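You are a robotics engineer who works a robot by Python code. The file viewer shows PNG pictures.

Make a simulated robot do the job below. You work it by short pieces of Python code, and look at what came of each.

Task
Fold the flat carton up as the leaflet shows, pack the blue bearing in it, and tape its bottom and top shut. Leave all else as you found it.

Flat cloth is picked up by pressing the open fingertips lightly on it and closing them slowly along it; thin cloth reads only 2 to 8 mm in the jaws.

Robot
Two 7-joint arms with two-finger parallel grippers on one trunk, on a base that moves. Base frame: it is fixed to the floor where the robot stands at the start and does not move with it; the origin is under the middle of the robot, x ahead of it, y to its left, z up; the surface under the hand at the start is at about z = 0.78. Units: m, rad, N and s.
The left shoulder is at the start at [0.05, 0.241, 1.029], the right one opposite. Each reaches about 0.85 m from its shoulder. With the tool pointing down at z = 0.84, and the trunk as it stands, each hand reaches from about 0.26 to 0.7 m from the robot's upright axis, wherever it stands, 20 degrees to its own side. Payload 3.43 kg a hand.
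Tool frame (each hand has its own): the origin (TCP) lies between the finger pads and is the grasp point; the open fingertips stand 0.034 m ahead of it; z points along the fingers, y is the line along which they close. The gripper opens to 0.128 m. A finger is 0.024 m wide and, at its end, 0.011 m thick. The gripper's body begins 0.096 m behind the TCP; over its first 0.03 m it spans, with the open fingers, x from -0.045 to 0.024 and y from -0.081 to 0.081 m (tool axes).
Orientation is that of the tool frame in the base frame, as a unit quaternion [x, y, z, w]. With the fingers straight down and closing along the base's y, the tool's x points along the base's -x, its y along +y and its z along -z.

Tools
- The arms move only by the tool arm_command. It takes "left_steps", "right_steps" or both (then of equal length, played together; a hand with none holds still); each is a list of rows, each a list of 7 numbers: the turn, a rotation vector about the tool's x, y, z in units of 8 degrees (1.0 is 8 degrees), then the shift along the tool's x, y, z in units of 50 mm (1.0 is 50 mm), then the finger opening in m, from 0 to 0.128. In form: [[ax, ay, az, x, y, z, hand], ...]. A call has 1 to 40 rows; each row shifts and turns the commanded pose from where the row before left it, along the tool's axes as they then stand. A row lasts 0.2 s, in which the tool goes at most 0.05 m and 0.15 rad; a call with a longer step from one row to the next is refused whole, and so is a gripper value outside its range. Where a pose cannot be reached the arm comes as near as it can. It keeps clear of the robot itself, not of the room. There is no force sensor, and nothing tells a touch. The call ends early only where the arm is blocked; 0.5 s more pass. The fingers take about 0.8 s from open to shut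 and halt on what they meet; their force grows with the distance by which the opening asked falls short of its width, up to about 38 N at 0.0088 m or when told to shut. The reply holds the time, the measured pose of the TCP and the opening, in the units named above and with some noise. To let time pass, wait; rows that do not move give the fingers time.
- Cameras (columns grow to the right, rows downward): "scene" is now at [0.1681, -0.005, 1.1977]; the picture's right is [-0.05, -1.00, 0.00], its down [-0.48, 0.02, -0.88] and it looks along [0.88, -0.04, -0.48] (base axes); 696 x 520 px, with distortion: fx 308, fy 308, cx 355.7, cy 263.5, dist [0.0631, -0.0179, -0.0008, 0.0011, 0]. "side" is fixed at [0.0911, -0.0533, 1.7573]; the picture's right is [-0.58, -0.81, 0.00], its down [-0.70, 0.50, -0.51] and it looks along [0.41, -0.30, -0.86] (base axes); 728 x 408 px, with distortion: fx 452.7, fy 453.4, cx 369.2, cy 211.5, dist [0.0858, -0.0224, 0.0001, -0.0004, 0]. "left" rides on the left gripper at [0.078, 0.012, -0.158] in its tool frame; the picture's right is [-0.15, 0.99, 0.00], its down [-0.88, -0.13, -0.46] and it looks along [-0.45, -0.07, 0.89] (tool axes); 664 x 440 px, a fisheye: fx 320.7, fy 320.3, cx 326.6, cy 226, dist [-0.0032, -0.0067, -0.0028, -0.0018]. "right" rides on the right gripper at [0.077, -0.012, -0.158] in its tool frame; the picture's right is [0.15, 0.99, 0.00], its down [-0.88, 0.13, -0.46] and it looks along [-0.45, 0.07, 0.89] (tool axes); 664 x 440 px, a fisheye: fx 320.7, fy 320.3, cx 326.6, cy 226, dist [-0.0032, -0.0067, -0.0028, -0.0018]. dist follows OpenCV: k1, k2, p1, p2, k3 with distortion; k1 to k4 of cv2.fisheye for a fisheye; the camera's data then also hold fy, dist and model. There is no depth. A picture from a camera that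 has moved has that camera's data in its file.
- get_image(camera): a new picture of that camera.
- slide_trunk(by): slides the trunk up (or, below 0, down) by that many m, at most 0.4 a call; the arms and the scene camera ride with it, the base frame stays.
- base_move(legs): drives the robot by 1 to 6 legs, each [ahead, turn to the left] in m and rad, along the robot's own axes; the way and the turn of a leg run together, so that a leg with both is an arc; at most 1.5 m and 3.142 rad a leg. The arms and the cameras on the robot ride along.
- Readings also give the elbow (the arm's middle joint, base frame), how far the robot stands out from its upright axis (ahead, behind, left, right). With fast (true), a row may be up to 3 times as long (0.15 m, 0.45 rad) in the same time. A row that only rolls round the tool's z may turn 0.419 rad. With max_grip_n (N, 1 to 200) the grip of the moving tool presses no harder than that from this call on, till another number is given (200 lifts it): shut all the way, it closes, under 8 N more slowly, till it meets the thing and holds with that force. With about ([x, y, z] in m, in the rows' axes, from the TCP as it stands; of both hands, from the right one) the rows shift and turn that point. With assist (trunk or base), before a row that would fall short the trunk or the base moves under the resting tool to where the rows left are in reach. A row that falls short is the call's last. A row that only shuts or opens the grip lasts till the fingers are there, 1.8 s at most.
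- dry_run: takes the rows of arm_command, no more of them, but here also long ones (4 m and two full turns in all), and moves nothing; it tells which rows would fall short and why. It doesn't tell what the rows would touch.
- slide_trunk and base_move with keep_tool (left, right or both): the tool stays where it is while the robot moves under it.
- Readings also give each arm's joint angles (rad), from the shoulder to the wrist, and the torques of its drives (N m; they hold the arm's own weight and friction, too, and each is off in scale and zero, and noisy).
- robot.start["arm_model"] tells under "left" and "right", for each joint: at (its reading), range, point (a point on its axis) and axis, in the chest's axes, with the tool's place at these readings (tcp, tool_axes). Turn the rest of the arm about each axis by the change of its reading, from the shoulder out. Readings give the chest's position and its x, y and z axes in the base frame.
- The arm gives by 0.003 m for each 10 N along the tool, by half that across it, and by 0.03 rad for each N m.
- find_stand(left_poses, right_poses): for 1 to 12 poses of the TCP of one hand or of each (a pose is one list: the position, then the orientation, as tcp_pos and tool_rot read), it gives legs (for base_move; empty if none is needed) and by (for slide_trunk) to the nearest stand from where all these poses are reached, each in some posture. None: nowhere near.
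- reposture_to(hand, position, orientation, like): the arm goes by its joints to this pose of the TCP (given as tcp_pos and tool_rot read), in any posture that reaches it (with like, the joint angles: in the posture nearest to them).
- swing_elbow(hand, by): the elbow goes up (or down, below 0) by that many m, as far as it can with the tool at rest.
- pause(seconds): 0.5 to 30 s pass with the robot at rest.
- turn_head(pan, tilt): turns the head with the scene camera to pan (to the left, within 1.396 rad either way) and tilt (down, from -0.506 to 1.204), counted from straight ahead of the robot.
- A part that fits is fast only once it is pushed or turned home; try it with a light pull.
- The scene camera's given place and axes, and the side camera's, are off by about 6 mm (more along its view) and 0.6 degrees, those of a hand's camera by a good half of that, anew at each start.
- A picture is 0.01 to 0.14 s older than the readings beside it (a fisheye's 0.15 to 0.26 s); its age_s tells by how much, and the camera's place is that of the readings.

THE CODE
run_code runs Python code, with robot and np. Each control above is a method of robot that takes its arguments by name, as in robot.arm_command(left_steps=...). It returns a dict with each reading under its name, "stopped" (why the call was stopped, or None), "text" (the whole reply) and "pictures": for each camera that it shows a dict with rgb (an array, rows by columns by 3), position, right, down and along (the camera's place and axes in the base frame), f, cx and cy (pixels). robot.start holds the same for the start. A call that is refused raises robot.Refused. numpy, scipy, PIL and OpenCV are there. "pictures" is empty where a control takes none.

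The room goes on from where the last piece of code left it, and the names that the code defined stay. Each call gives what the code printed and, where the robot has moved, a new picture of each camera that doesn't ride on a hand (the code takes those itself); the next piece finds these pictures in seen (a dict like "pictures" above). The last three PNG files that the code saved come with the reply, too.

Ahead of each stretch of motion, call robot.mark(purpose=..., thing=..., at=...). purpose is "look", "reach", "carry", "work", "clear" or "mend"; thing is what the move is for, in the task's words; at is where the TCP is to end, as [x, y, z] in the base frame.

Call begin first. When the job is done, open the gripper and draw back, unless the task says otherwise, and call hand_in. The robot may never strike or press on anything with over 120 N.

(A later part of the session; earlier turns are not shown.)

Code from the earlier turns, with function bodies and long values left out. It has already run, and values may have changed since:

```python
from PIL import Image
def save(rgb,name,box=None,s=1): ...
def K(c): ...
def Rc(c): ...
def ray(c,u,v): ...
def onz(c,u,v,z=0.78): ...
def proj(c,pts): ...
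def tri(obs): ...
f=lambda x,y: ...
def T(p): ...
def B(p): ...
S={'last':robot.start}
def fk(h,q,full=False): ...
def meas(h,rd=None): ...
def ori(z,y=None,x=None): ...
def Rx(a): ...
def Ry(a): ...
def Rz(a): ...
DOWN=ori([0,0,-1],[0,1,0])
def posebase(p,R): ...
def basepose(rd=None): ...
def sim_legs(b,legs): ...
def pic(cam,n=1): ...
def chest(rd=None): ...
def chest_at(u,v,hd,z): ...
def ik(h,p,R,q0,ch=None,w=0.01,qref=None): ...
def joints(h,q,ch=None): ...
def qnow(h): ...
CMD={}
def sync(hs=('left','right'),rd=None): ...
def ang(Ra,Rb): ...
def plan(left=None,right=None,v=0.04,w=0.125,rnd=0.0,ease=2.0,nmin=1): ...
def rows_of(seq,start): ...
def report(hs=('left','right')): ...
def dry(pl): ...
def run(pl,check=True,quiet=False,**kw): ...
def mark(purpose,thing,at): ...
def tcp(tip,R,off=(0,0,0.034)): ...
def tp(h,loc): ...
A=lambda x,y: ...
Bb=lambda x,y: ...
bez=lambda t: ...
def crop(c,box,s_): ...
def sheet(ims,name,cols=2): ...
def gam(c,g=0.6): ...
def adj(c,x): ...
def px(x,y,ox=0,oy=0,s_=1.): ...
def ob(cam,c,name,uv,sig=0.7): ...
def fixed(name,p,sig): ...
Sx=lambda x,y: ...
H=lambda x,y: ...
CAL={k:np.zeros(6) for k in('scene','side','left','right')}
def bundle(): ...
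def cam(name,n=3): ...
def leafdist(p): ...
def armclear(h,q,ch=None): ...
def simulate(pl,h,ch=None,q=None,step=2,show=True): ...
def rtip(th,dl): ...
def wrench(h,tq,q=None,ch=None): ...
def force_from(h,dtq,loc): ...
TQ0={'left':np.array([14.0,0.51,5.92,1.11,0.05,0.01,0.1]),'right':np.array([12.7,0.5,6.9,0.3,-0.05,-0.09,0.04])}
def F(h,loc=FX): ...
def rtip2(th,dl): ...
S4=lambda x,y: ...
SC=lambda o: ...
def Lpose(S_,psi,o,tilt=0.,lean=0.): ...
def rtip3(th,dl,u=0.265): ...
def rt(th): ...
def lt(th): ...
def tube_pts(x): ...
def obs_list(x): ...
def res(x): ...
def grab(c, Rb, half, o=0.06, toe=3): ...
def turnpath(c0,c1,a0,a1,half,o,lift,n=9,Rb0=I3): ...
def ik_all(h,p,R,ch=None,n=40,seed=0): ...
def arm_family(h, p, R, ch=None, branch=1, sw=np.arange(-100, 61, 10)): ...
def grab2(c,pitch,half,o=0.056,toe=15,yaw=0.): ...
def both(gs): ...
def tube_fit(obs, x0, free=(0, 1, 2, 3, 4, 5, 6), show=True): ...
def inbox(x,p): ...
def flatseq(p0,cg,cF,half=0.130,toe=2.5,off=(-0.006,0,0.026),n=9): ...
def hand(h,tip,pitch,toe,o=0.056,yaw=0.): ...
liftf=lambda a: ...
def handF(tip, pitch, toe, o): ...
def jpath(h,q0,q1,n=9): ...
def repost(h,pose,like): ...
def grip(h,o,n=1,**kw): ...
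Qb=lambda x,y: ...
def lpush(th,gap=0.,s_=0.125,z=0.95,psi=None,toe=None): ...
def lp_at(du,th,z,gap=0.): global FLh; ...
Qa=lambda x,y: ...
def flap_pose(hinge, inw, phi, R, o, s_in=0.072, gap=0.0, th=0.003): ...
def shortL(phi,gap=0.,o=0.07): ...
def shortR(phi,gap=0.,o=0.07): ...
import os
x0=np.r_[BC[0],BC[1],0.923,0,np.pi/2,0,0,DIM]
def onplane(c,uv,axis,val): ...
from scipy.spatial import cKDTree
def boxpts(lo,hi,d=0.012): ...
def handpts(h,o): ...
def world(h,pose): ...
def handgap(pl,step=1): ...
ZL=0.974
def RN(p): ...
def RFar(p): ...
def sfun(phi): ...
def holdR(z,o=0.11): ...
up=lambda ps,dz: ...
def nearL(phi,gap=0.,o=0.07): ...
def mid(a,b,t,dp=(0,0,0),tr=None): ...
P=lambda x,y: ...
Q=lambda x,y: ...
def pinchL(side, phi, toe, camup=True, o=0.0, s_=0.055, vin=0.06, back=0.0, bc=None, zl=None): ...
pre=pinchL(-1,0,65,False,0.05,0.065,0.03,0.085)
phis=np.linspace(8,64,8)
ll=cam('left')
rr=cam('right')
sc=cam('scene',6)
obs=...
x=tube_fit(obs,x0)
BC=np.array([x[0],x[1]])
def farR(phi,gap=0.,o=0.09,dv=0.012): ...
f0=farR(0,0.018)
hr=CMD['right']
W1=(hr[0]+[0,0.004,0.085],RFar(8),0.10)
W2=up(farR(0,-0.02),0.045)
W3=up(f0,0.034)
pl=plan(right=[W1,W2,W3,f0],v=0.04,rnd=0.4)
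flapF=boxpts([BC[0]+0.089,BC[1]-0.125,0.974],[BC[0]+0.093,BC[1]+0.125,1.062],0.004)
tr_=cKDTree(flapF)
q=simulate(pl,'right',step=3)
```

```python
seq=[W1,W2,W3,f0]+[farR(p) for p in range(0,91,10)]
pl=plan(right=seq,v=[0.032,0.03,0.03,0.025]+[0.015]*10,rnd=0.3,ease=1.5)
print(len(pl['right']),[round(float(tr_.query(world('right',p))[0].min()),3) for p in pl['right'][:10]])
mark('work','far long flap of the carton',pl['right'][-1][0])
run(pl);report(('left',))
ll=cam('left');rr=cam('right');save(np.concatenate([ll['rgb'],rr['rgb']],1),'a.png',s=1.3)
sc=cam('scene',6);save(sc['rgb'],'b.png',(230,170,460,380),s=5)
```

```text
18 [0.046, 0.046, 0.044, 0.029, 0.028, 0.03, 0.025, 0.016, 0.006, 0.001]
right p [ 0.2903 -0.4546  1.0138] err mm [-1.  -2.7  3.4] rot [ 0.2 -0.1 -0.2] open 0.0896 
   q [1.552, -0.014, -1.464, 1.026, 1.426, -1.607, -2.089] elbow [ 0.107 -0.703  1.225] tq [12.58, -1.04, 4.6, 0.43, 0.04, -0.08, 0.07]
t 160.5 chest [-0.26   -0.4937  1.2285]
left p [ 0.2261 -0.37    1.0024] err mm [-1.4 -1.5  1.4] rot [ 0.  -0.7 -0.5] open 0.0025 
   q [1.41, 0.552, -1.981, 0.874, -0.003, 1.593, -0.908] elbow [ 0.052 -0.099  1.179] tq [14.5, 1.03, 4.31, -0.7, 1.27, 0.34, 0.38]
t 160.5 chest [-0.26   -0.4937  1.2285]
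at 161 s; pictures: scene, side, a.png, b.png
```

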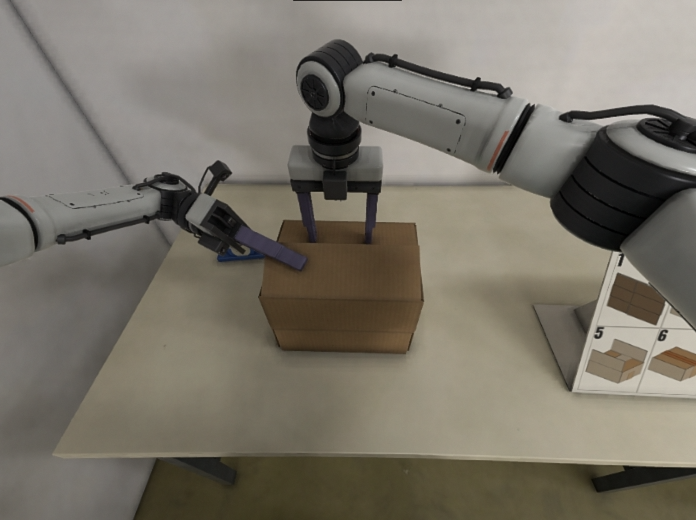

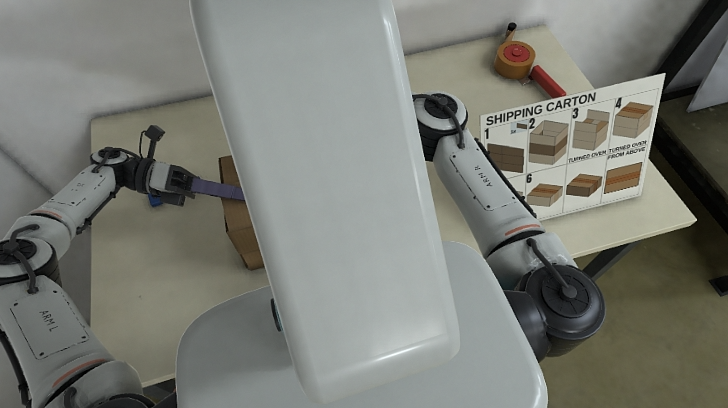

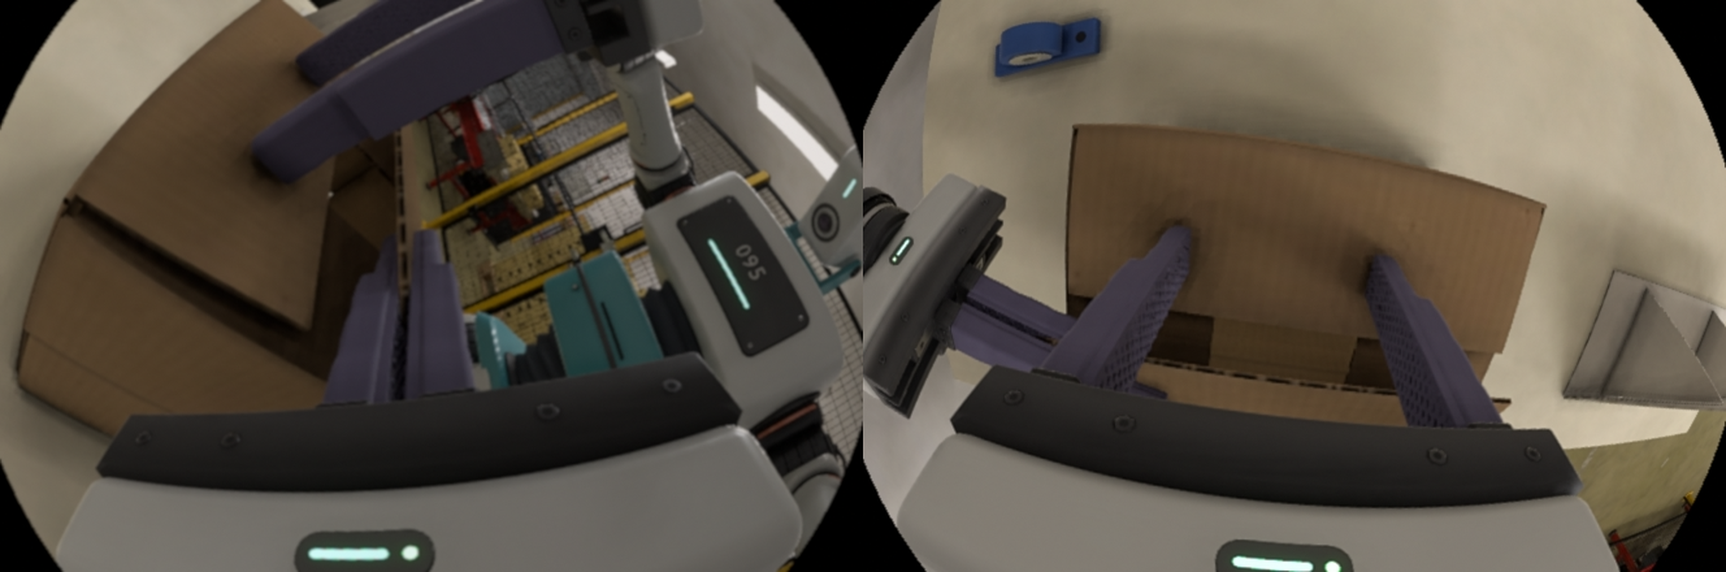

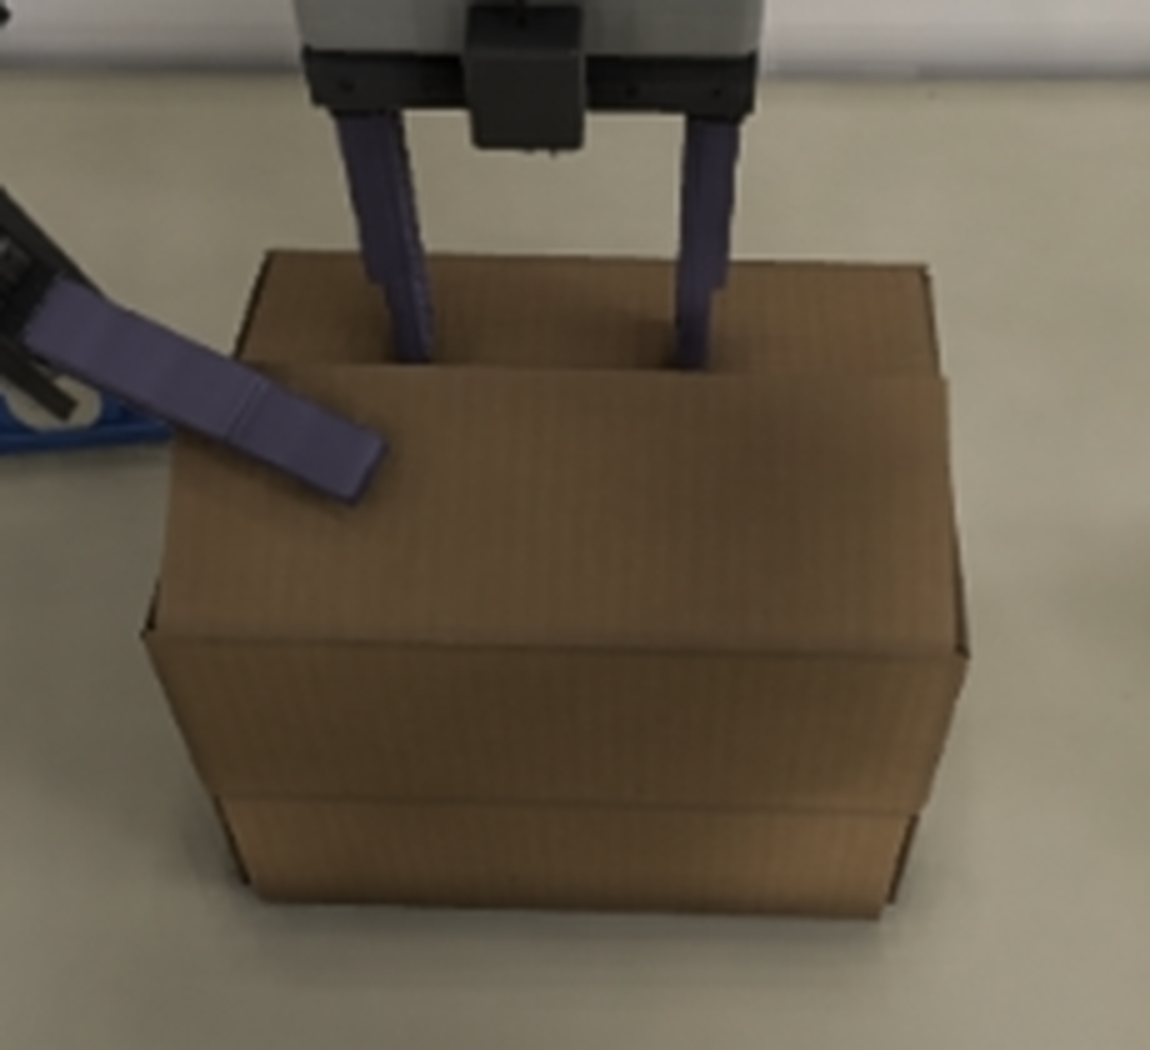

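```python
BCp=np.array([0.260,-0.4635])
pl=plan(left=[pinchL(-1,55,65,False,0.014,0.065,0.03,0.005,bc=BCp),pinchL(-1,44,65,False,0.036,0.065,0.03,0.03,bc=BCp),pinchL(-1,36,65,False,0.05,0.065,0.03,0.095,bc=BCp)],v=0.025,w=0.07,rnd=0.3)
mark('clear','near long flap of the carton',pl['left'][-1][0])
run(pl)
ll=cam('left');rr=cam('right');save(np.concatenate([ll['rgb'],rr['rgb']],1),'a.png',s=1.3)
sc=cam('scene',6);save(sc['rgb'],'b.png',(230,170,460,380),s=5)
```

```text
left p [ 0.2292 -0.2831  1.0596] err mm [-1.6 -0.7  0.5] rot [-0.2 -0.2  0.1] open 0.0501 
   q [1.583, 0.848, -1.927, 1.103, -0.178, 1.52, -1.206] elbow [ 0.005 -0.027  1.224] tq [14.04, 0.67, 5.37, 0.37, 1.0, 0.31, 0.14]
t 163.5 chest [-0.2577 -0.4938  1.2309]
at 163 s; pictures: scene, side, a.png, b.png
```

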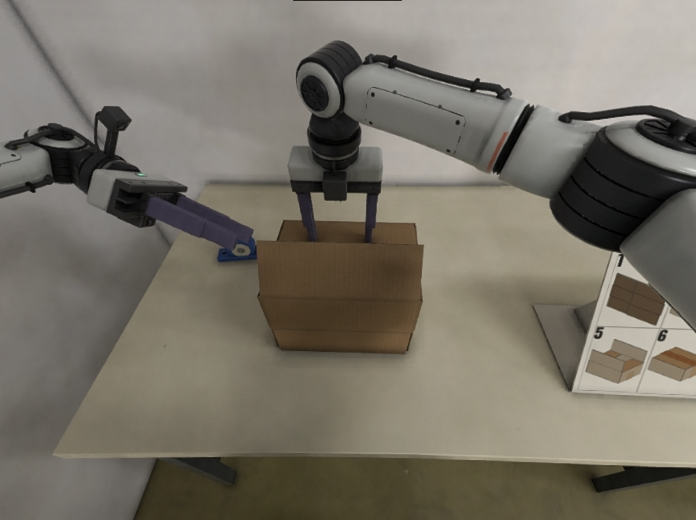

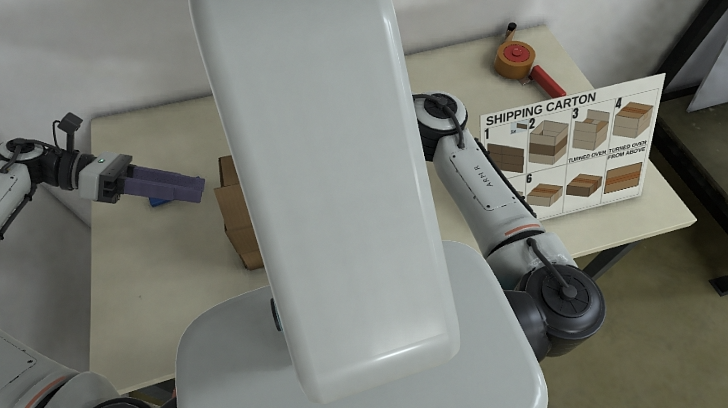

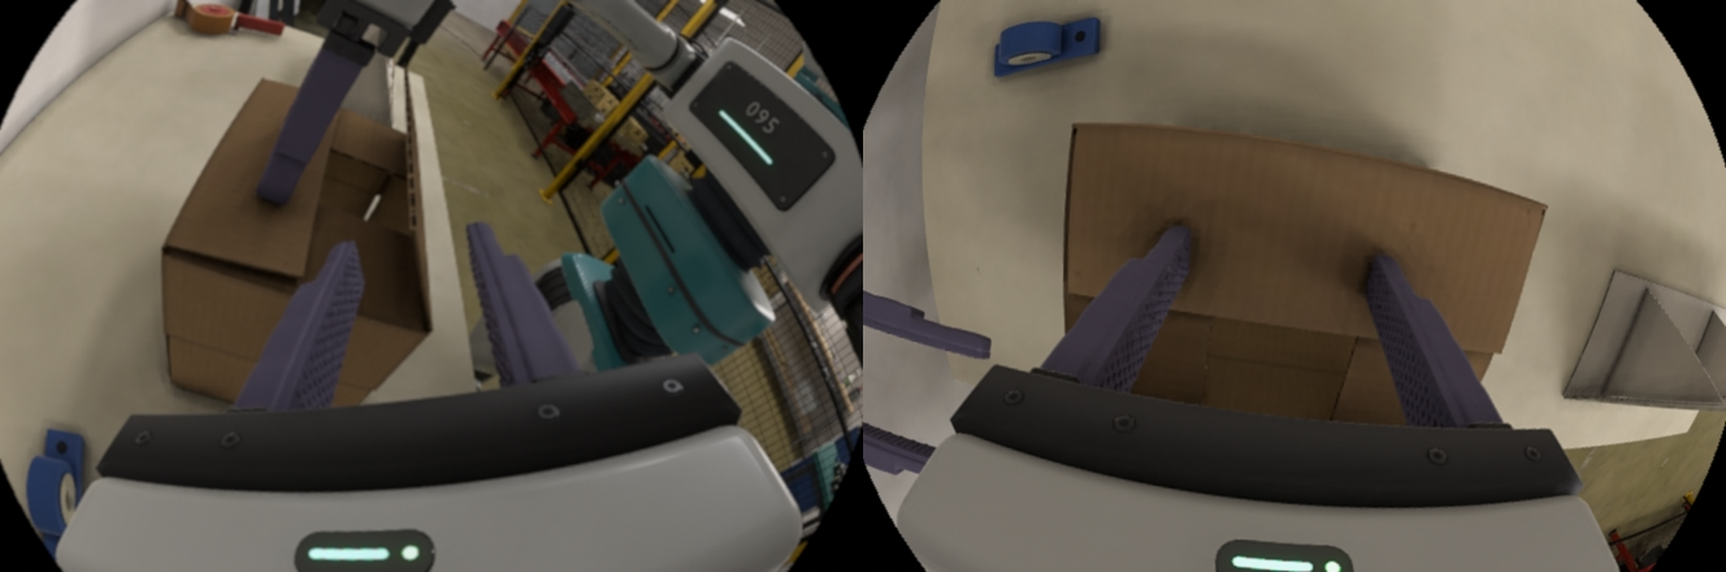

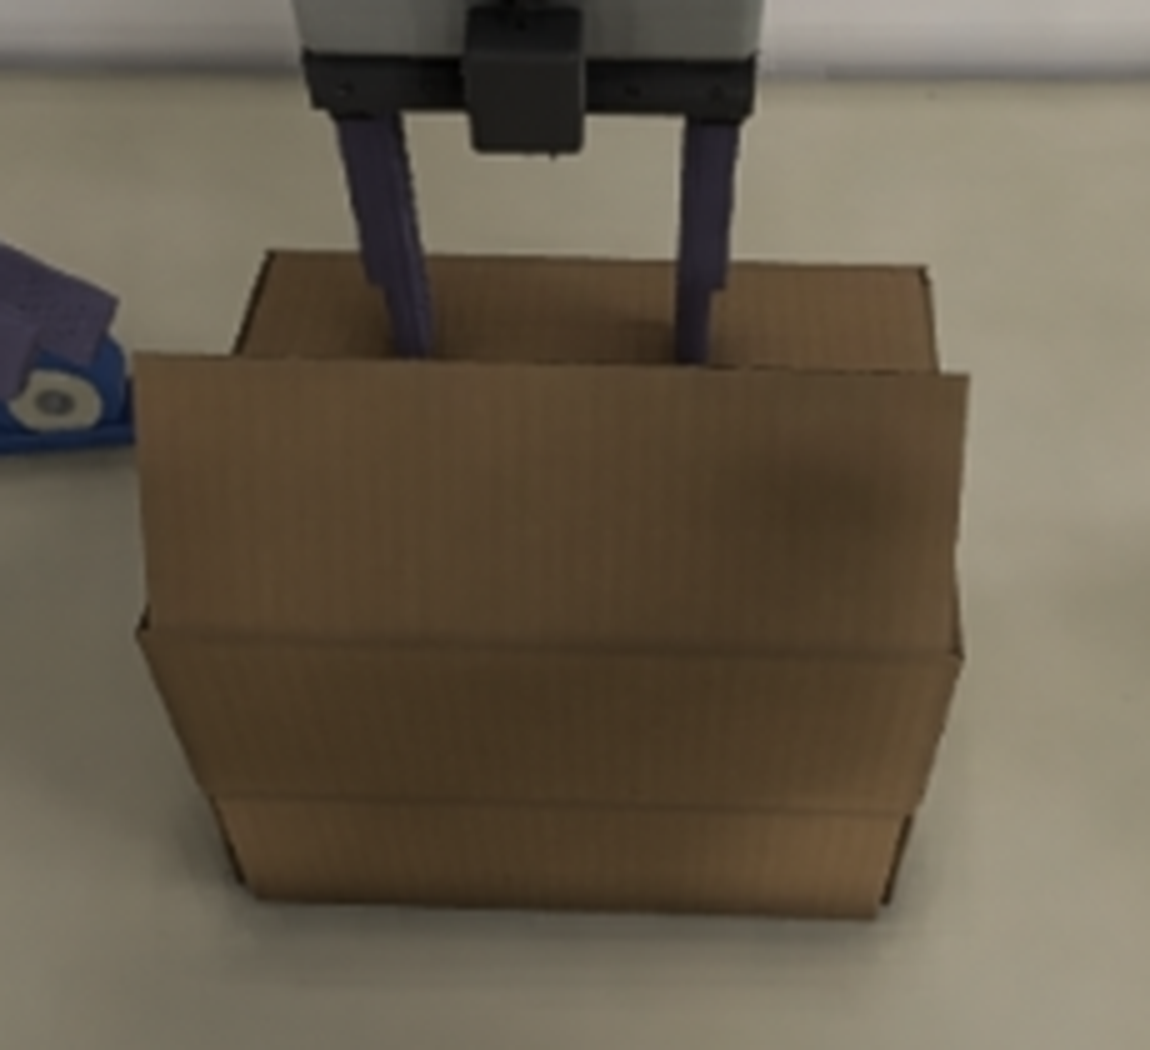

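```python
L13=lambda x,y:px(x,y,0,0,1.3)
obs=[(sc,(-1,1,-1),P(138,633)),(sc,(-1,-1,-1),P(963,658)),(sc,(1,1,-1),P(211,795)),(sc,(1,-1,-1),P(918,815)),(sc,(-1,-1,1),P(929,267)),(sc,(-1,1,1),P(268,253)),
(sc,(2,1,-1),P(253,898)),(sc,(2,-1,-1),P(877,918)),(ll,(-1,1,1),L13(163,248)),(ll,(-1,1,-1),L13(431,330))]
x=tube_fit(obs,x0);pt,*_=tube_pts(x)
a=T(tri([(sc,*P(134,354)),(ll,*L13(411,229))])[0]);b=T(tri([(sc,*P(970,376)),(ll,*L13(409,74))])[0])
h_=pt(-0.0525,0,-0.091);m=(a+b)/2;print(a,b,h_,np.rad2deg(np.arctan2(m[0]-h_[0],m[2]-h_[2])),np.hypot(m[0]-h_[0],m[2]-h_[2]))
```

```text
c [ 0.2568 -0.4639  0.921 ] rot [ 0.4945 89.5319 -0.4029] shear -1.966750496539534 dims [0.2605 0.185  0.105  0.088 ] res [ 1.1  0.6 -0.2 -0.4 -0.2  0.9 -0.7  0.5 -0.8 -0.8  0.2 -0.8  1.9  1.5 -0.5  0.8 -0.7 -0.7  0.2  0.2]
[ 0.2179 -0.334   1.0471] [ 0.2089 -0.5836  1.0452] [ 0.1655 -0.4599  0.9728] 33.15258581947971 0.08762220496960002
at 163 s; pictures: none, as the robot has not moved
```

```python
print(S['last']['text'])
sc=cam('scene',8);sd=cam('side',10)
save(gam(sc,0.6) if False else (sc['rgb']/255)**0.6*255,'a.png',(0,400,696,520),s=2.4)
save(sd['rgb'],'b.png',(480,15,590,105),s=10)
save(ll['rgb'],'c.png',(110,0,250,50),s=9)
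print(np.round(joints('right',qnow('right')),3))
```

```text
t: 163.5
left_tcp_pos: [0.6684, -0.0507, 1.0596]
left_tool_rot: [0.599, -0.558, 0.086, 0.568]
left_opening: 0.0501
left_joint angles: [1.583, 0.848, -1.927, 1.103, -0.178, 1.52, -1.206]
left_joint torques: [14.04, 0.67, 5.37, 0.37, 1.0, 0.31, 0.14]
left_elbow: [0.5409, 0.2647, 1.2245]
right_tcp_pos: [0.6696, -0.2327, 1.0133]
right_tool_rot: [0.985, -0.169, 0.043, 0.006]
right_opening: 0.0896
right_joint angles: [1.55, -0.014, -1.466, 1.025, 1.424, -1.607, -2.089]
right_joint torques: [12.99, -0.8, 4.95, 0.13, 0.0, 0.07, 0.05]
right_elbow: [0.4147, -0.4075, 1.2246]
left joints allow a turn about the tool's z of: [1.92, -4.363]
trunk travel left (down, up): [-0.401, 0.0]
robot x, y, heading: [0.1372, -0.0915, -0.319]
stands out: [0.635, 0.28, 0.528, 0.292]
chest position: [0.1392, -0.0896, 1.2309]
chest axes: [[0.9502, -0.3116, 0.0004], [0.3116, 0.9502, 0.0], [-0.0004, 0.0001, 1.0]]
head pan, tilt: [-0.002, 0.85]
[[-0.205 -0.67   1.231]
 [-0.203 -0.734  1.231]
 [-0.11  -0.731  1.229]
 [ 0.106 -0.704  1.227]
 [ 0.171 -0.631  1.233]
 [ 0.271 -0.454  1.249]
 [ 0.276 -0.454  1.194]]
at 163 s; pictures: a.png, b.png, c.png
```

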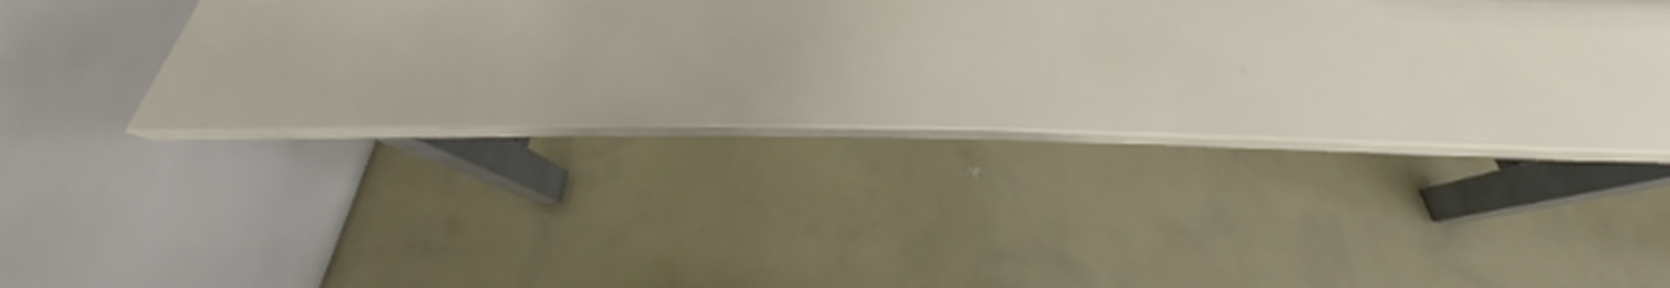

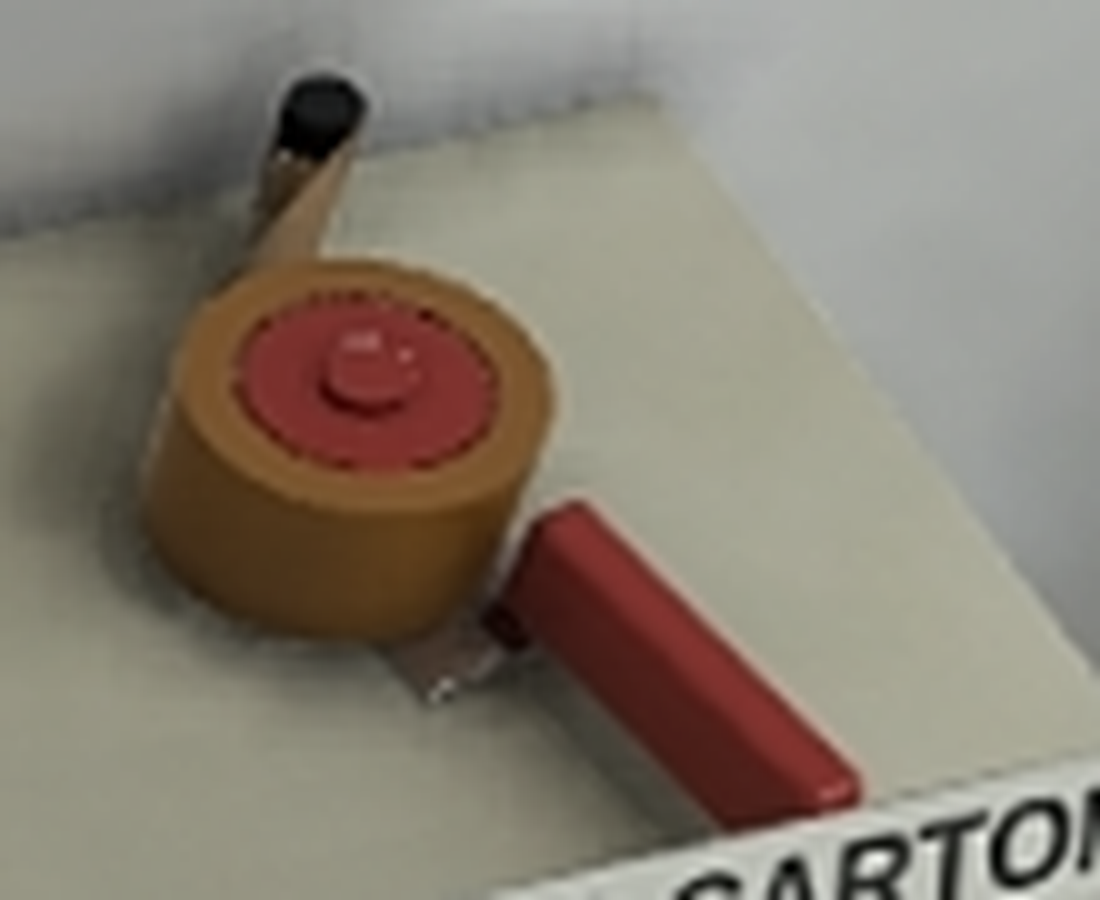

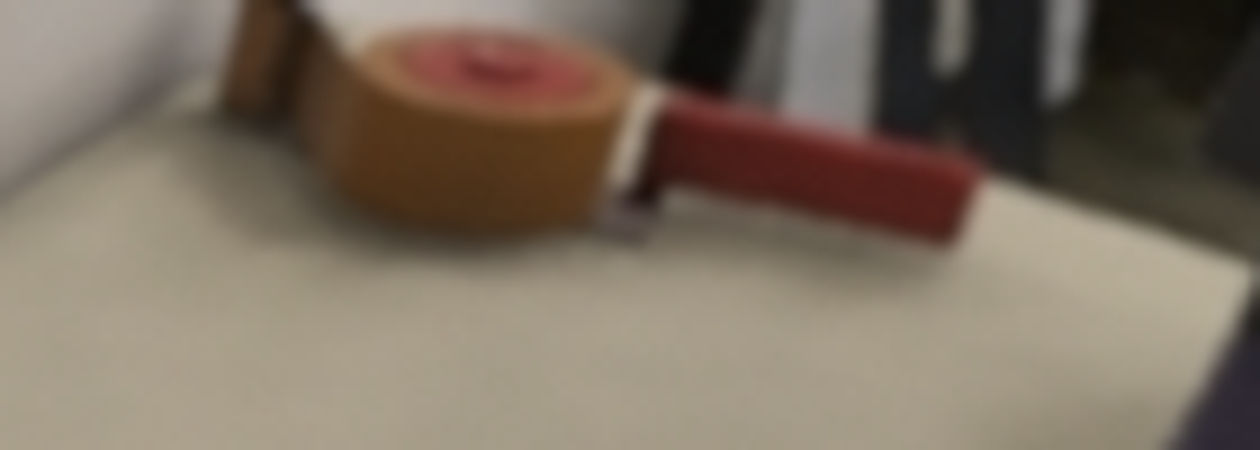

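```python
for uv in(px(565,200,0,400,2.4),px(1420,190,0,400,2.4),px(1437,220,0,400,2.4)): print('leg',T(onz(sc,*uv,0.0)))
D=lambda x,y:px(x,y,480,15,10);E=lambda x,y:px(x,y,110,0,9)
save(sc['rgb'],'a.png',(570,160,696,250),s=8)
p_,e_=tri([(sd,*D(372,365)),(ll,*E(490,58))]);print('hub',T(p_),e_)
p_,e_=tri([(sd,*D(842,795)),(ll,*E(980,170))]);print('handle end top',T(p_),e_)
p_,e_=tri([(sd,*D(560,515)),(ll,*E(670,100))]);print('handle start top',T(p_),e_)
for z in(0.83,0.84,0.85,0.86):
    print(z,[np.round(T(onz(sd,*D(*k),z))[:2],3) for k in((560,515),(842,795),(368,385),(322,105),(172,380),(557,400))])
print('plate corner',T(onz(sd,*D(430,712),0.782)),'roll bottom',T(onz(sd,*D(330,640),0.785)))
```

```text
leg [ 0.0351 -0.0571  0.    ]
leg [ 0.0789 -1.3348  0.    ]
leg [ 0.0434 -1.3413  0.    ]
hub [ 0.6069 -1.1955  0.8396] [0.0017, 0.0017]
handle end top [ 0.4235 -1.2516  0.8299] [0.0007, 0.0007]
handle start top [ 0.5425 -1.2261  0.8312] [0.0019, 0.0019]
0.83 [array([ 0.546, -1.228]), array([ 0.424, -1.252]), array([ 0.612, -1.199]), array([ 0.729, -1.238]), array([ 0.63 , -1.146]), array([ 0.59 , -1.249])]
0.84 [array([ 0.537, -1.22 ]), array([ 0.416, -1.244]), array([ 0.602, -1.192]), array([ 0.717, -1.23 ]), array([ 0.62 , -1.139]), array([ 0.58, -1.24])]
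0.85 [array([ 0.528, -1.212]), array([ 0.408, -1.235]), array([ 0.592, -1.184]), array([ 0.706, -1.222]), array([ 0.61 , -1.132]), array([ 0.57 , -1.232])]
0.86 [array([ 0.518, -1.204]), array([ 0.4  , -1.227]), array([ 0.582, -1.176]), array([ 0.695, -1.214]), array([ 0.6  , -1.124]), array([ 0.56 , -1.224])]
plate corner [ 0.5274 -1.1949  0.782 ] roll bottom [ 0.5602 -1.1775  0.785 ]
at 163 s; pictures: a.png
```

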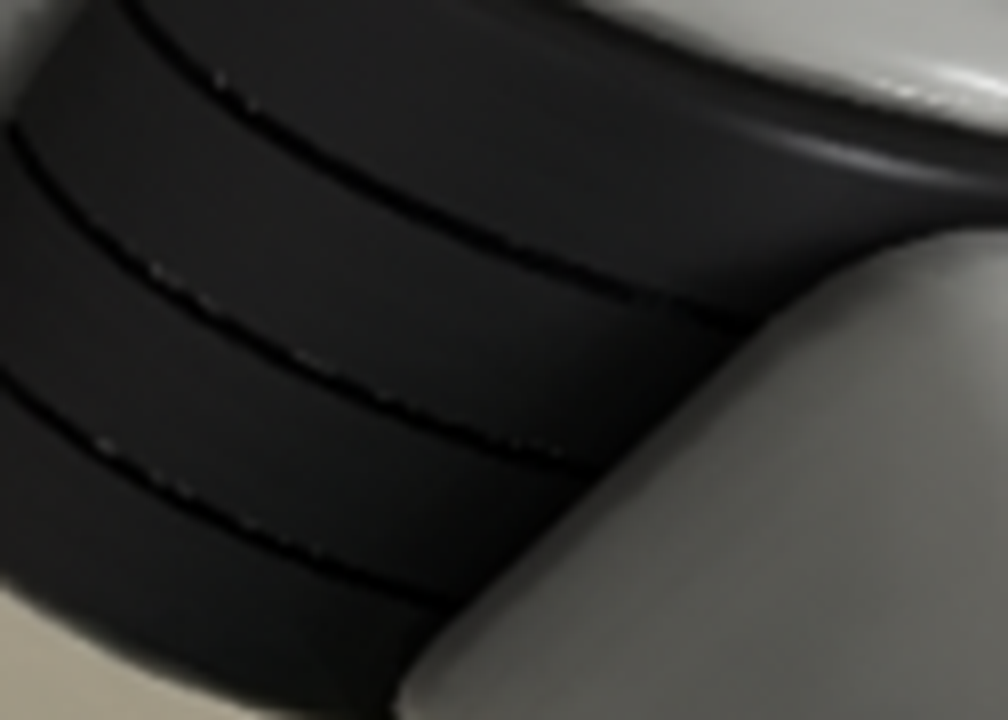

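```python
import json,glob
fs=sorted(glob.glob('pics/*_left.json'),key=lambda f:int(os.path.basename(f).split('_')[0]))
print(len(fs));j=json.load(open(fs[-1]));print(j)
seenp=[]
for f_ in fs:
    j=json.load(open(f_));p_=T(j['position']);al=T(np.array(j['position'])+j['along'])-p_
    if not seenp or np.linalg.norm(p_-seenp[-1][1])>0.01: seenp.append((f_,p_,al))
for k in seenp: print(k[0],np.round(k[1],3),np.round(k[2],2))
```

```text
111
{'position': [0.7716, 0.0306, 1.1768], 'right': [-0.8107, 0.3496, 0.4697], 'down': [0.0232, 0.8207, -0.5708], 'along': [-0.5851, -0.4519, -0.6735], 'f': 320.7, 'cx': 326.6, 'cy': 226.0, 'fy': 320.3, 'dist': [-0.0032, -0.0067, -0.0028, -0.0018], 'model': 'fisheye', 'age_s': 0.186}
pics/000_left.json [-0.145 -0.206  1.134] [ 0.45  0.09 -0.89]
pics/094_left.json [ 0.321 -0.298  1.208] [ 0.06  0.45 -0.89]
pics/110_left.json [ 0.265 -0.358  0.975] [ 0.07  0.45 -0.89]
pics/158_left.json [ 0.026 -0.425  0.998] [ 0.46 -0.07 -0.89]
pics/179_left.json [ 0.053 -0.408  0.981] [ 0.45 -0.07 -0.89]
pics/208_left.json [ 0.269 -0.347  0.987] [ 0.07  0.45 -0.89]
pics/231_left.json [ 0.231 -0.387  0.978] [-0.25  0.38 -0.89]
pics/257_left.json [ 0.172 -0.354  0.974] [ 0.07  0.46 -0.88]
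pics/266_left.json [ 0.168 -0.224  0.99 ] [ 0.09 -0.16 -0.98]
pics/293_left.json [ 0.169 -0.137  0.95 ] [ 0.08 -0.58 -0.81]
pics/300_left.json [ 0.168 -0.235  0.994] [ 0.09 -0.1  -0.99]
pics/316_left.json [ 0.264 -0.338  1.069] [ 0.07  0.41 -0.91]
pics/334_left.json [ 0.335 -0.309  1.042] [-0.55  0.2  -0.81]
pics/343_left.json [ 0.335 -0.318  1.057] [-0.55  0.21 -0.81]
pics/387_left.json [ 0.129 -0.379  1.031] [ 0.79  0.41 -0.46]
pics/421_left.json [ 0.018 -0.192  1.159] [ 0.33  0.12 -0.94]
pics/434_left.json [ 0.037 -0.143  1.178] [ 0.32  0.12 -0.94]
pics/470_left.json [ 0.191 -0.282  1.151] [ 0.07 -0.   -1.  ]
pics/504_left.json [ 0.203 -0.417  1.15 ] [ 0.07  0.2  -0.98]
pics/512_left.json [ 0.201 -0.404  1.29 ] [ 0.07  0.2  -0.98]
pics/555_left.json [ 0.002 -0.46   1.231] [ 0.57 -0.07 -0.82]
pics/564_left.json [ 0.024 -0.46   1.174] [ 0.72 -0.07 -0.69]
pics/599_left.json [ 0.122 -0.187  1.212] [ 0.07 -0.62 -0.78]
pics/609_left.json [ 0.157 -0.259  1.175] [ 0.07 -0.62 -0.78]
pics/618_left.json [ 0.344 -0.258  1.076] [-0.66 -0.62 -0.42]
pics/650_left.json [ 0.3   -0.172  1.177] [-0.4  -0.62 -0.67]
at 163 s; pictures: none, as the robot has not moved
```

```python
def loadcam(n,name):
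    j=json.load(open(f'pics/{n}_{name}.json'));j['rgb']=np.array(Image.open(f'pics/{n}_{name}.png').convert('RGB')).astype(float)
    for k in('position','right','down','along'): j[k]=np.array(j[k])
    return adj(j,CAL[name])
cA=loadcam('599','left');cB=loadcam('650','left');cC=loadcam('512','left')
save((cA['rgb']/255)**0.7*255,'a.png',(400,0,664,440),s=3);save((cB['rgb']/255)**0.7*255,'b.png',(330,0,664,440),s=3);save((cC['rgb']/255)**0.7*255,'c.png',(400,0,664,440),s=3)
```

```text
at 163 s; pictures: a.png, b.png, c.png
```

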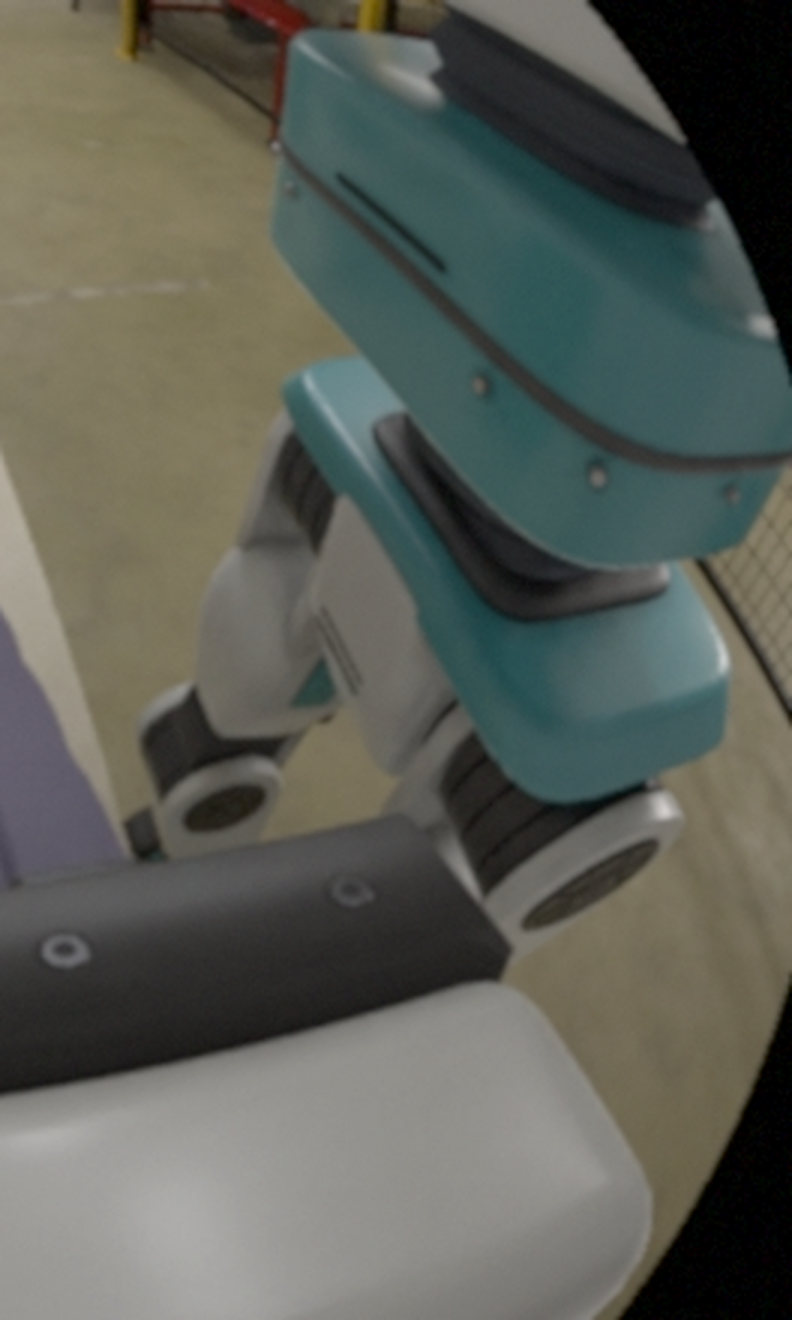

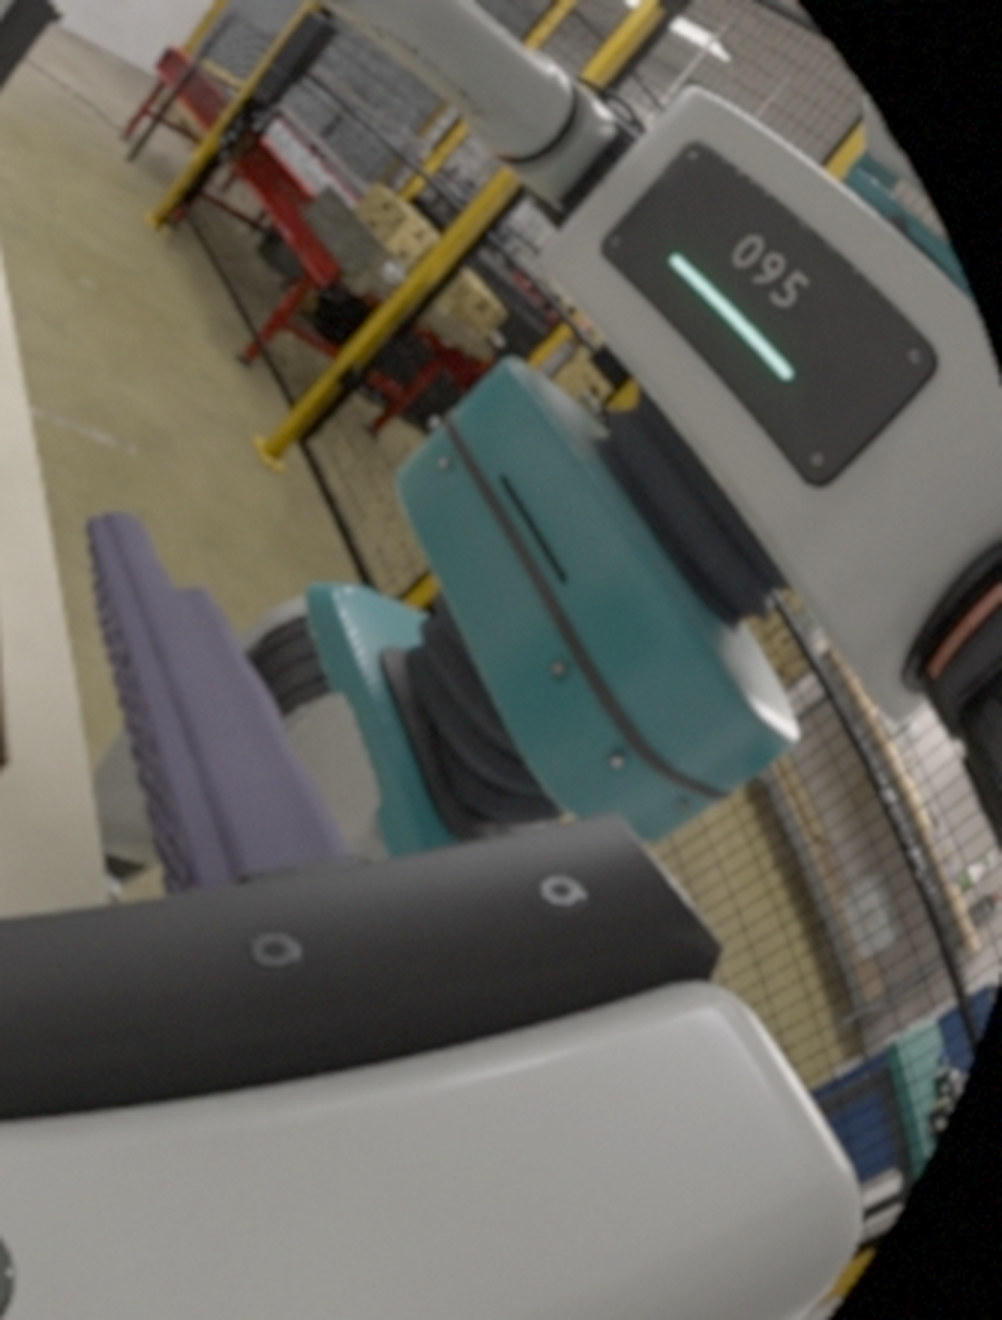

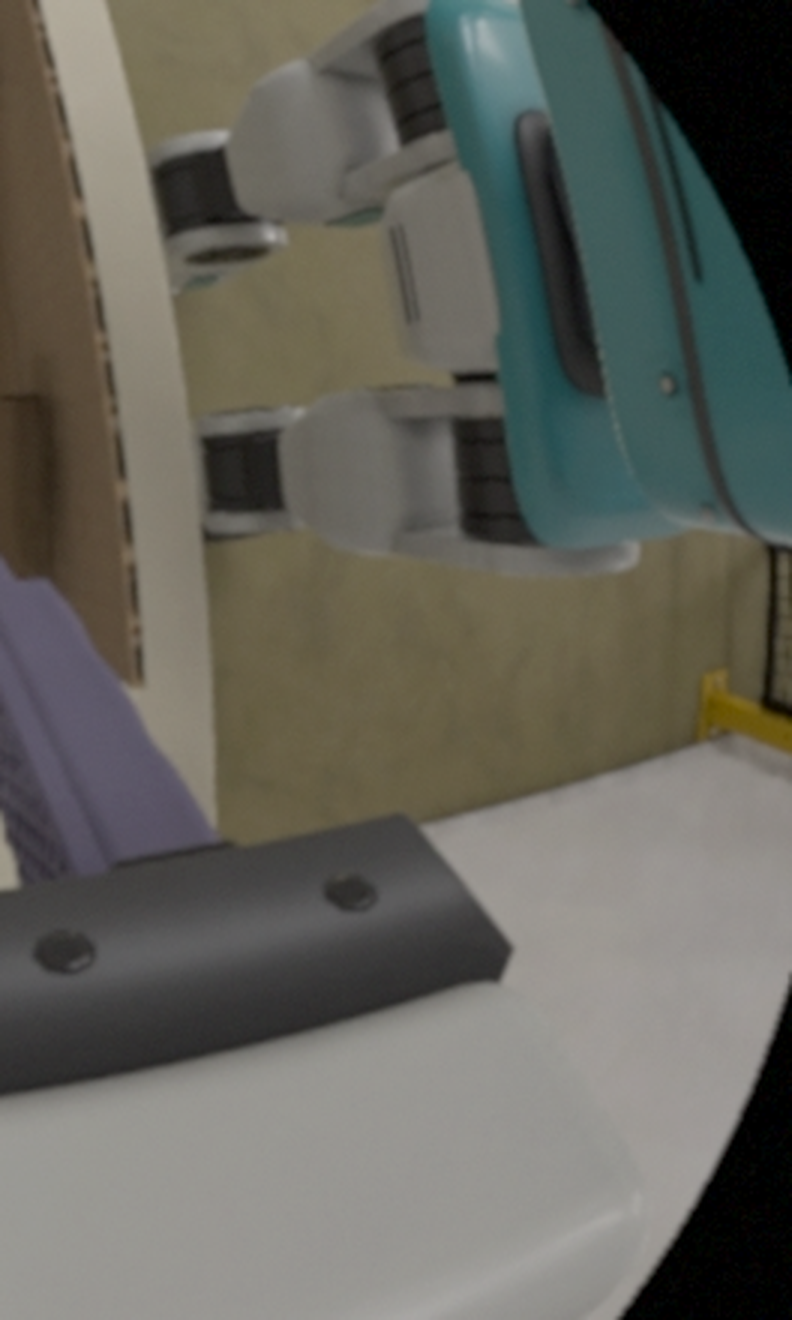

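```python
A3=lambda x,y:px(x,y,400,0,3);B3=lambda x,y:px(x,y,330,0,3)
b0=basepose()
def rel(p): q=T(p);return np.r_[Rz(-np.rad2deg(b0[2]))[:2,:2]@(q[:2]-b0[:2]),q[2]]
for n,ob in dict(screw=[(cA,*A3(481,385)),(cB,*B3(558,669)),(cC,*A3(667,384))],screwR=[(cA,*A3(291,188)),(cB,*B3(444,462))],screw2=[(cA,*A3(597,477)),(cB,*B3(617,761))],
   hipR=[(cA,*A3(292,385)),(cB,*B3(312,592))],hipL=[(cA,*A3(545,795)),(cC,*A3(545,540))],kneeR=[(cA,*A3(225,807)),(cC,*A3(220,255))],kneefront=[(cA,*A3(143,745)),(cC,*A3(155,185))],thigh=[(cA,*A3(205,660)),(cC,*A3(232,160))]).items():
    p_,e_=tri(ob);print(n,np.round(rel(p_),3),e_)
print('fence',T(onz(cB,*B3(268,455),0)),T(onz(cB,*B3(155,220),0)),T(onz(cC,*A3(712,705),0)),T(onz(cA,*A3(130,55),0)))
```

```text
screw [0.137 0.078 1.033] [0.0005, 0.0011, 0.0008]
screwR [ 0.128 -0.088  1.029] [0.0, 0.0]
screw2 [0.114 0.128 1.032] [0.0005, 0.0005]
hipR [ 0.053 -0.158  0.854] [0.0003, 0.0003]
hipL [0.055 0.16  0.86 ] [0.0009, 0.0009]
kneeR [ 0.042 -0.076  0.445] [0.0039, 0.0039]
kneefront [ 0.111 -0.137  0.479] [0.0021, 0.0021]
thigh [ 0.093 -0.12   0.616] [0.0077, 0.0077]
fence [-1.5787 -2.5798  0.    ] [-1.5667 -4.4296  0.    ] [-1.5951  0.1676  0.    ] [-1.5657 -4.3995  0.    ]
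at 163 s; pictures: none, as the robot has not moved
```

```python
GA=np.array([np.cos(np.deg2rad(12.2)),np.sin(np.deg2rad(12.2)),0]);G0=np.array([0.543,-1.226,0.812])
def gpose(beta,camfar,a=-0.03,dz=0.,o=0.06,back=0.):
    R=Rz(12.2)@Ry(-beta)@(Rz(180) if camfar else np.eye(3))@DOWN
    return (G0+GA*a+[0,0,dz]-R[:,2]*back,R,o)
for bu,bv,hd in((-0.19,-1.0,0.0),(-0.19,-1.0,0.2),(-0.19,-0.92,0.2),(-0.17,-1.0,0.15),(-0.19,-1.06,0.2)):
  ch=chest_at(bu,bv,hd,1.23)
  for beta in(10,20,30):
    g=gpose(beta,True,dz=0.012)
    fam=arm_family('right',g[0],g[1],ch,branch=-1,sw=np.array([0,30,60,80]))
    print((bu,bv,hd),beta,[(int(s_),round(armclear('right',q,ch),3),round(m,2)) for s_,q,e,m in fam],np.round(fam[1][1],2) if fam else None)
```

```text
(-0.19, -1.0, 0.0) 10 [] None
(-0.19, -1.0, 0.0) 20 [(80, np.float64(0.086), np.float64(-0.4)), (60, np.float64(0.082), np.float64(-0.06)), (30, np.float64(0.072), np.float64(-0.13)), (0, np.float64(0.058), np.float64(-0.13))] [ 1.45  0.12 -2.63  0.45  2.62 -0.72  3.01]
(-0.19, -1.0, 0.0) 30 [(80, np.float64(0.086), np.float64(-0.42)), (60, np.float64(0.08), np.float64(-0.09)), (30, np.float64(0.063), np.float64(0.17)), (0, np.float64(0.037), np.float64(0.15))] [ 1.57  0.23 -2.65  0.82  2.44 -0.34 -3.08]
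(-0.19, -1.0, 0.2) 10 [(80, np.float64(0.127), np.float64(-0.41)), (60, np.float64(0.121), np.float64(-0.08)), (30, np.float64(0.103), np.float64(-0.07)), (0, np.float64(0.077), np.float64(-0.04))] [ 1.54  0.38 -2.63  0.62  2.55 -0.83  3.08]
(-0.19, -1.0, 0.2) 20 [(80, np.float64(0.129), np.float64(-0.45)), (60, np.float64(0.122), np.float64(-0.12)), (30, np.float64(0.099), np.float64(0.18)), (0, np.float64(0.063), np.float64(0.17))] [ 1.66  0.47 -2.69  0.96  2.4  -0.48 -3.03]
(-0.19, -1.0, 0.2) 30 [(80, np.float64(0.11), np.float64(-0.48)), (60, np.float64(0.103), np.float64(-0.16)), (30, np.float64(0.08), np.float64(0.42)), (0, np.float64(0.047), np.float64(0.35))] [ 1.7   0.53 -2.72  1.16  1.92 -0.21 -2.58]
(-0.19, -0.92, 0.2) 10 [(80, np.float64(0.116), np.float64(-0.39)), (60, np.float64(0.111), np.float64(-0.04)), (30, np.float64(0.096), np.float64(0.0)), (0, np.float64(0.075), np.float64(-0.03))] [ 1.49  0.49 -2.6   0.51  2.61 -0.89  2.88]
(-0.19, -0.92, 0.2) 20 [(80, np.float64(0.123), np.float64(-0.46)), (60, np.float64(0.115), np.float64(-0.12)), (30, np.float64(0.092), np.float64(-0.08)), (0, np.float64(0.058), np.float64(-0.06))] [ 1.63  0.6  -2.68  0.88  2.55 -0.52  2.96]
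(-0.19, -0.92, 0.2) 30 [(80, np.float64(0.105), np.float64(-0.49)), (60, np.float64(0.096), np.float64(-0.16)), (30, np.float64(0.072), np.float64(0.14)), (0, np.float64(0.036), np.float64(0.08))] [ 1.69  0.68 -2.73  1.09  2.46 -0.22  3.04]
(-0.17, -1.0, 0.15) 10 [(80, np.float64(0.137), np.float64(-0.42)), (60, np.float64(0.131), np.float64(-0.13)), (30, np.float64(0.11), np.float64(0.0)), (0, np.float64(0.077), np.float64(0.02))] [ 1.58  0.34 -2.65  0.73  2.52 -0.78  3.13]
(-0.17, -1.0, 0.15) 20 [(80, np.float64(0.134), np.float64(-0.45)), (60, np.float64(0.127), np.float64(-0.13)), (30, np.float64(0.103), np.float64(0.24)), (0, np.float64(0.066), np.float64(0.22))] [ 1.68  0.43 -2.69  1.02  2.34 -0.45 -2.97]
(-0.17, -1.0, 0.15) 30 [(80, np.float64(0.113), np.float64(-0.47)), (60, np.float64(0.106), np.float64(-0.16)), (30, np.float64(0.083), np.float64(0.4)), (0, np.float64(0.051), np.float64(0.4))] [ 1.72  0.49 -2.73  1.21  1.76 -0.2  -2.4 ]
(-0.19, -1.06, 0.2) 10 [(80, np.float64(0.126), np.float64(-0.41)), (60, np.float64(0.121), np.float64(-0.09)), (30, np.float64(0.104), np.float64(0.04)), (0, np.float64(0.078), np.float64(0.06))] [ 1.53  0.27 -2.63  0.6   2.53 -0.84 -3.09]
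(-0.19, -1.06, 0.2) 20 [(80, np.float64(0.13), np.float64(-0.44)), (60, np.float64(0.124), np.float64(-0.11)), (30, np.float64(0.103), np.float64(0.32)), (0, np.float64(0.073), np.float64(0.29))] [ 1.65  0.36 -2.68  0.95  2.32 -0.49 -2.86]
(-0.19, -1.06, 0.2) 30 [(80, np.float64(0.11), np.float64(-0.45)), (60, np.float64(0.105), np.float64(-0.14)), (30, np.float64(0.086), np.float64(0.41)), (0, np.float64(0.06), np.float64(0.51))] [ 1.7   0.41 -2.71  1.16  1.72 -0.25 -2.27]
at 163 s; pictures: none, as the robot has not moved
```

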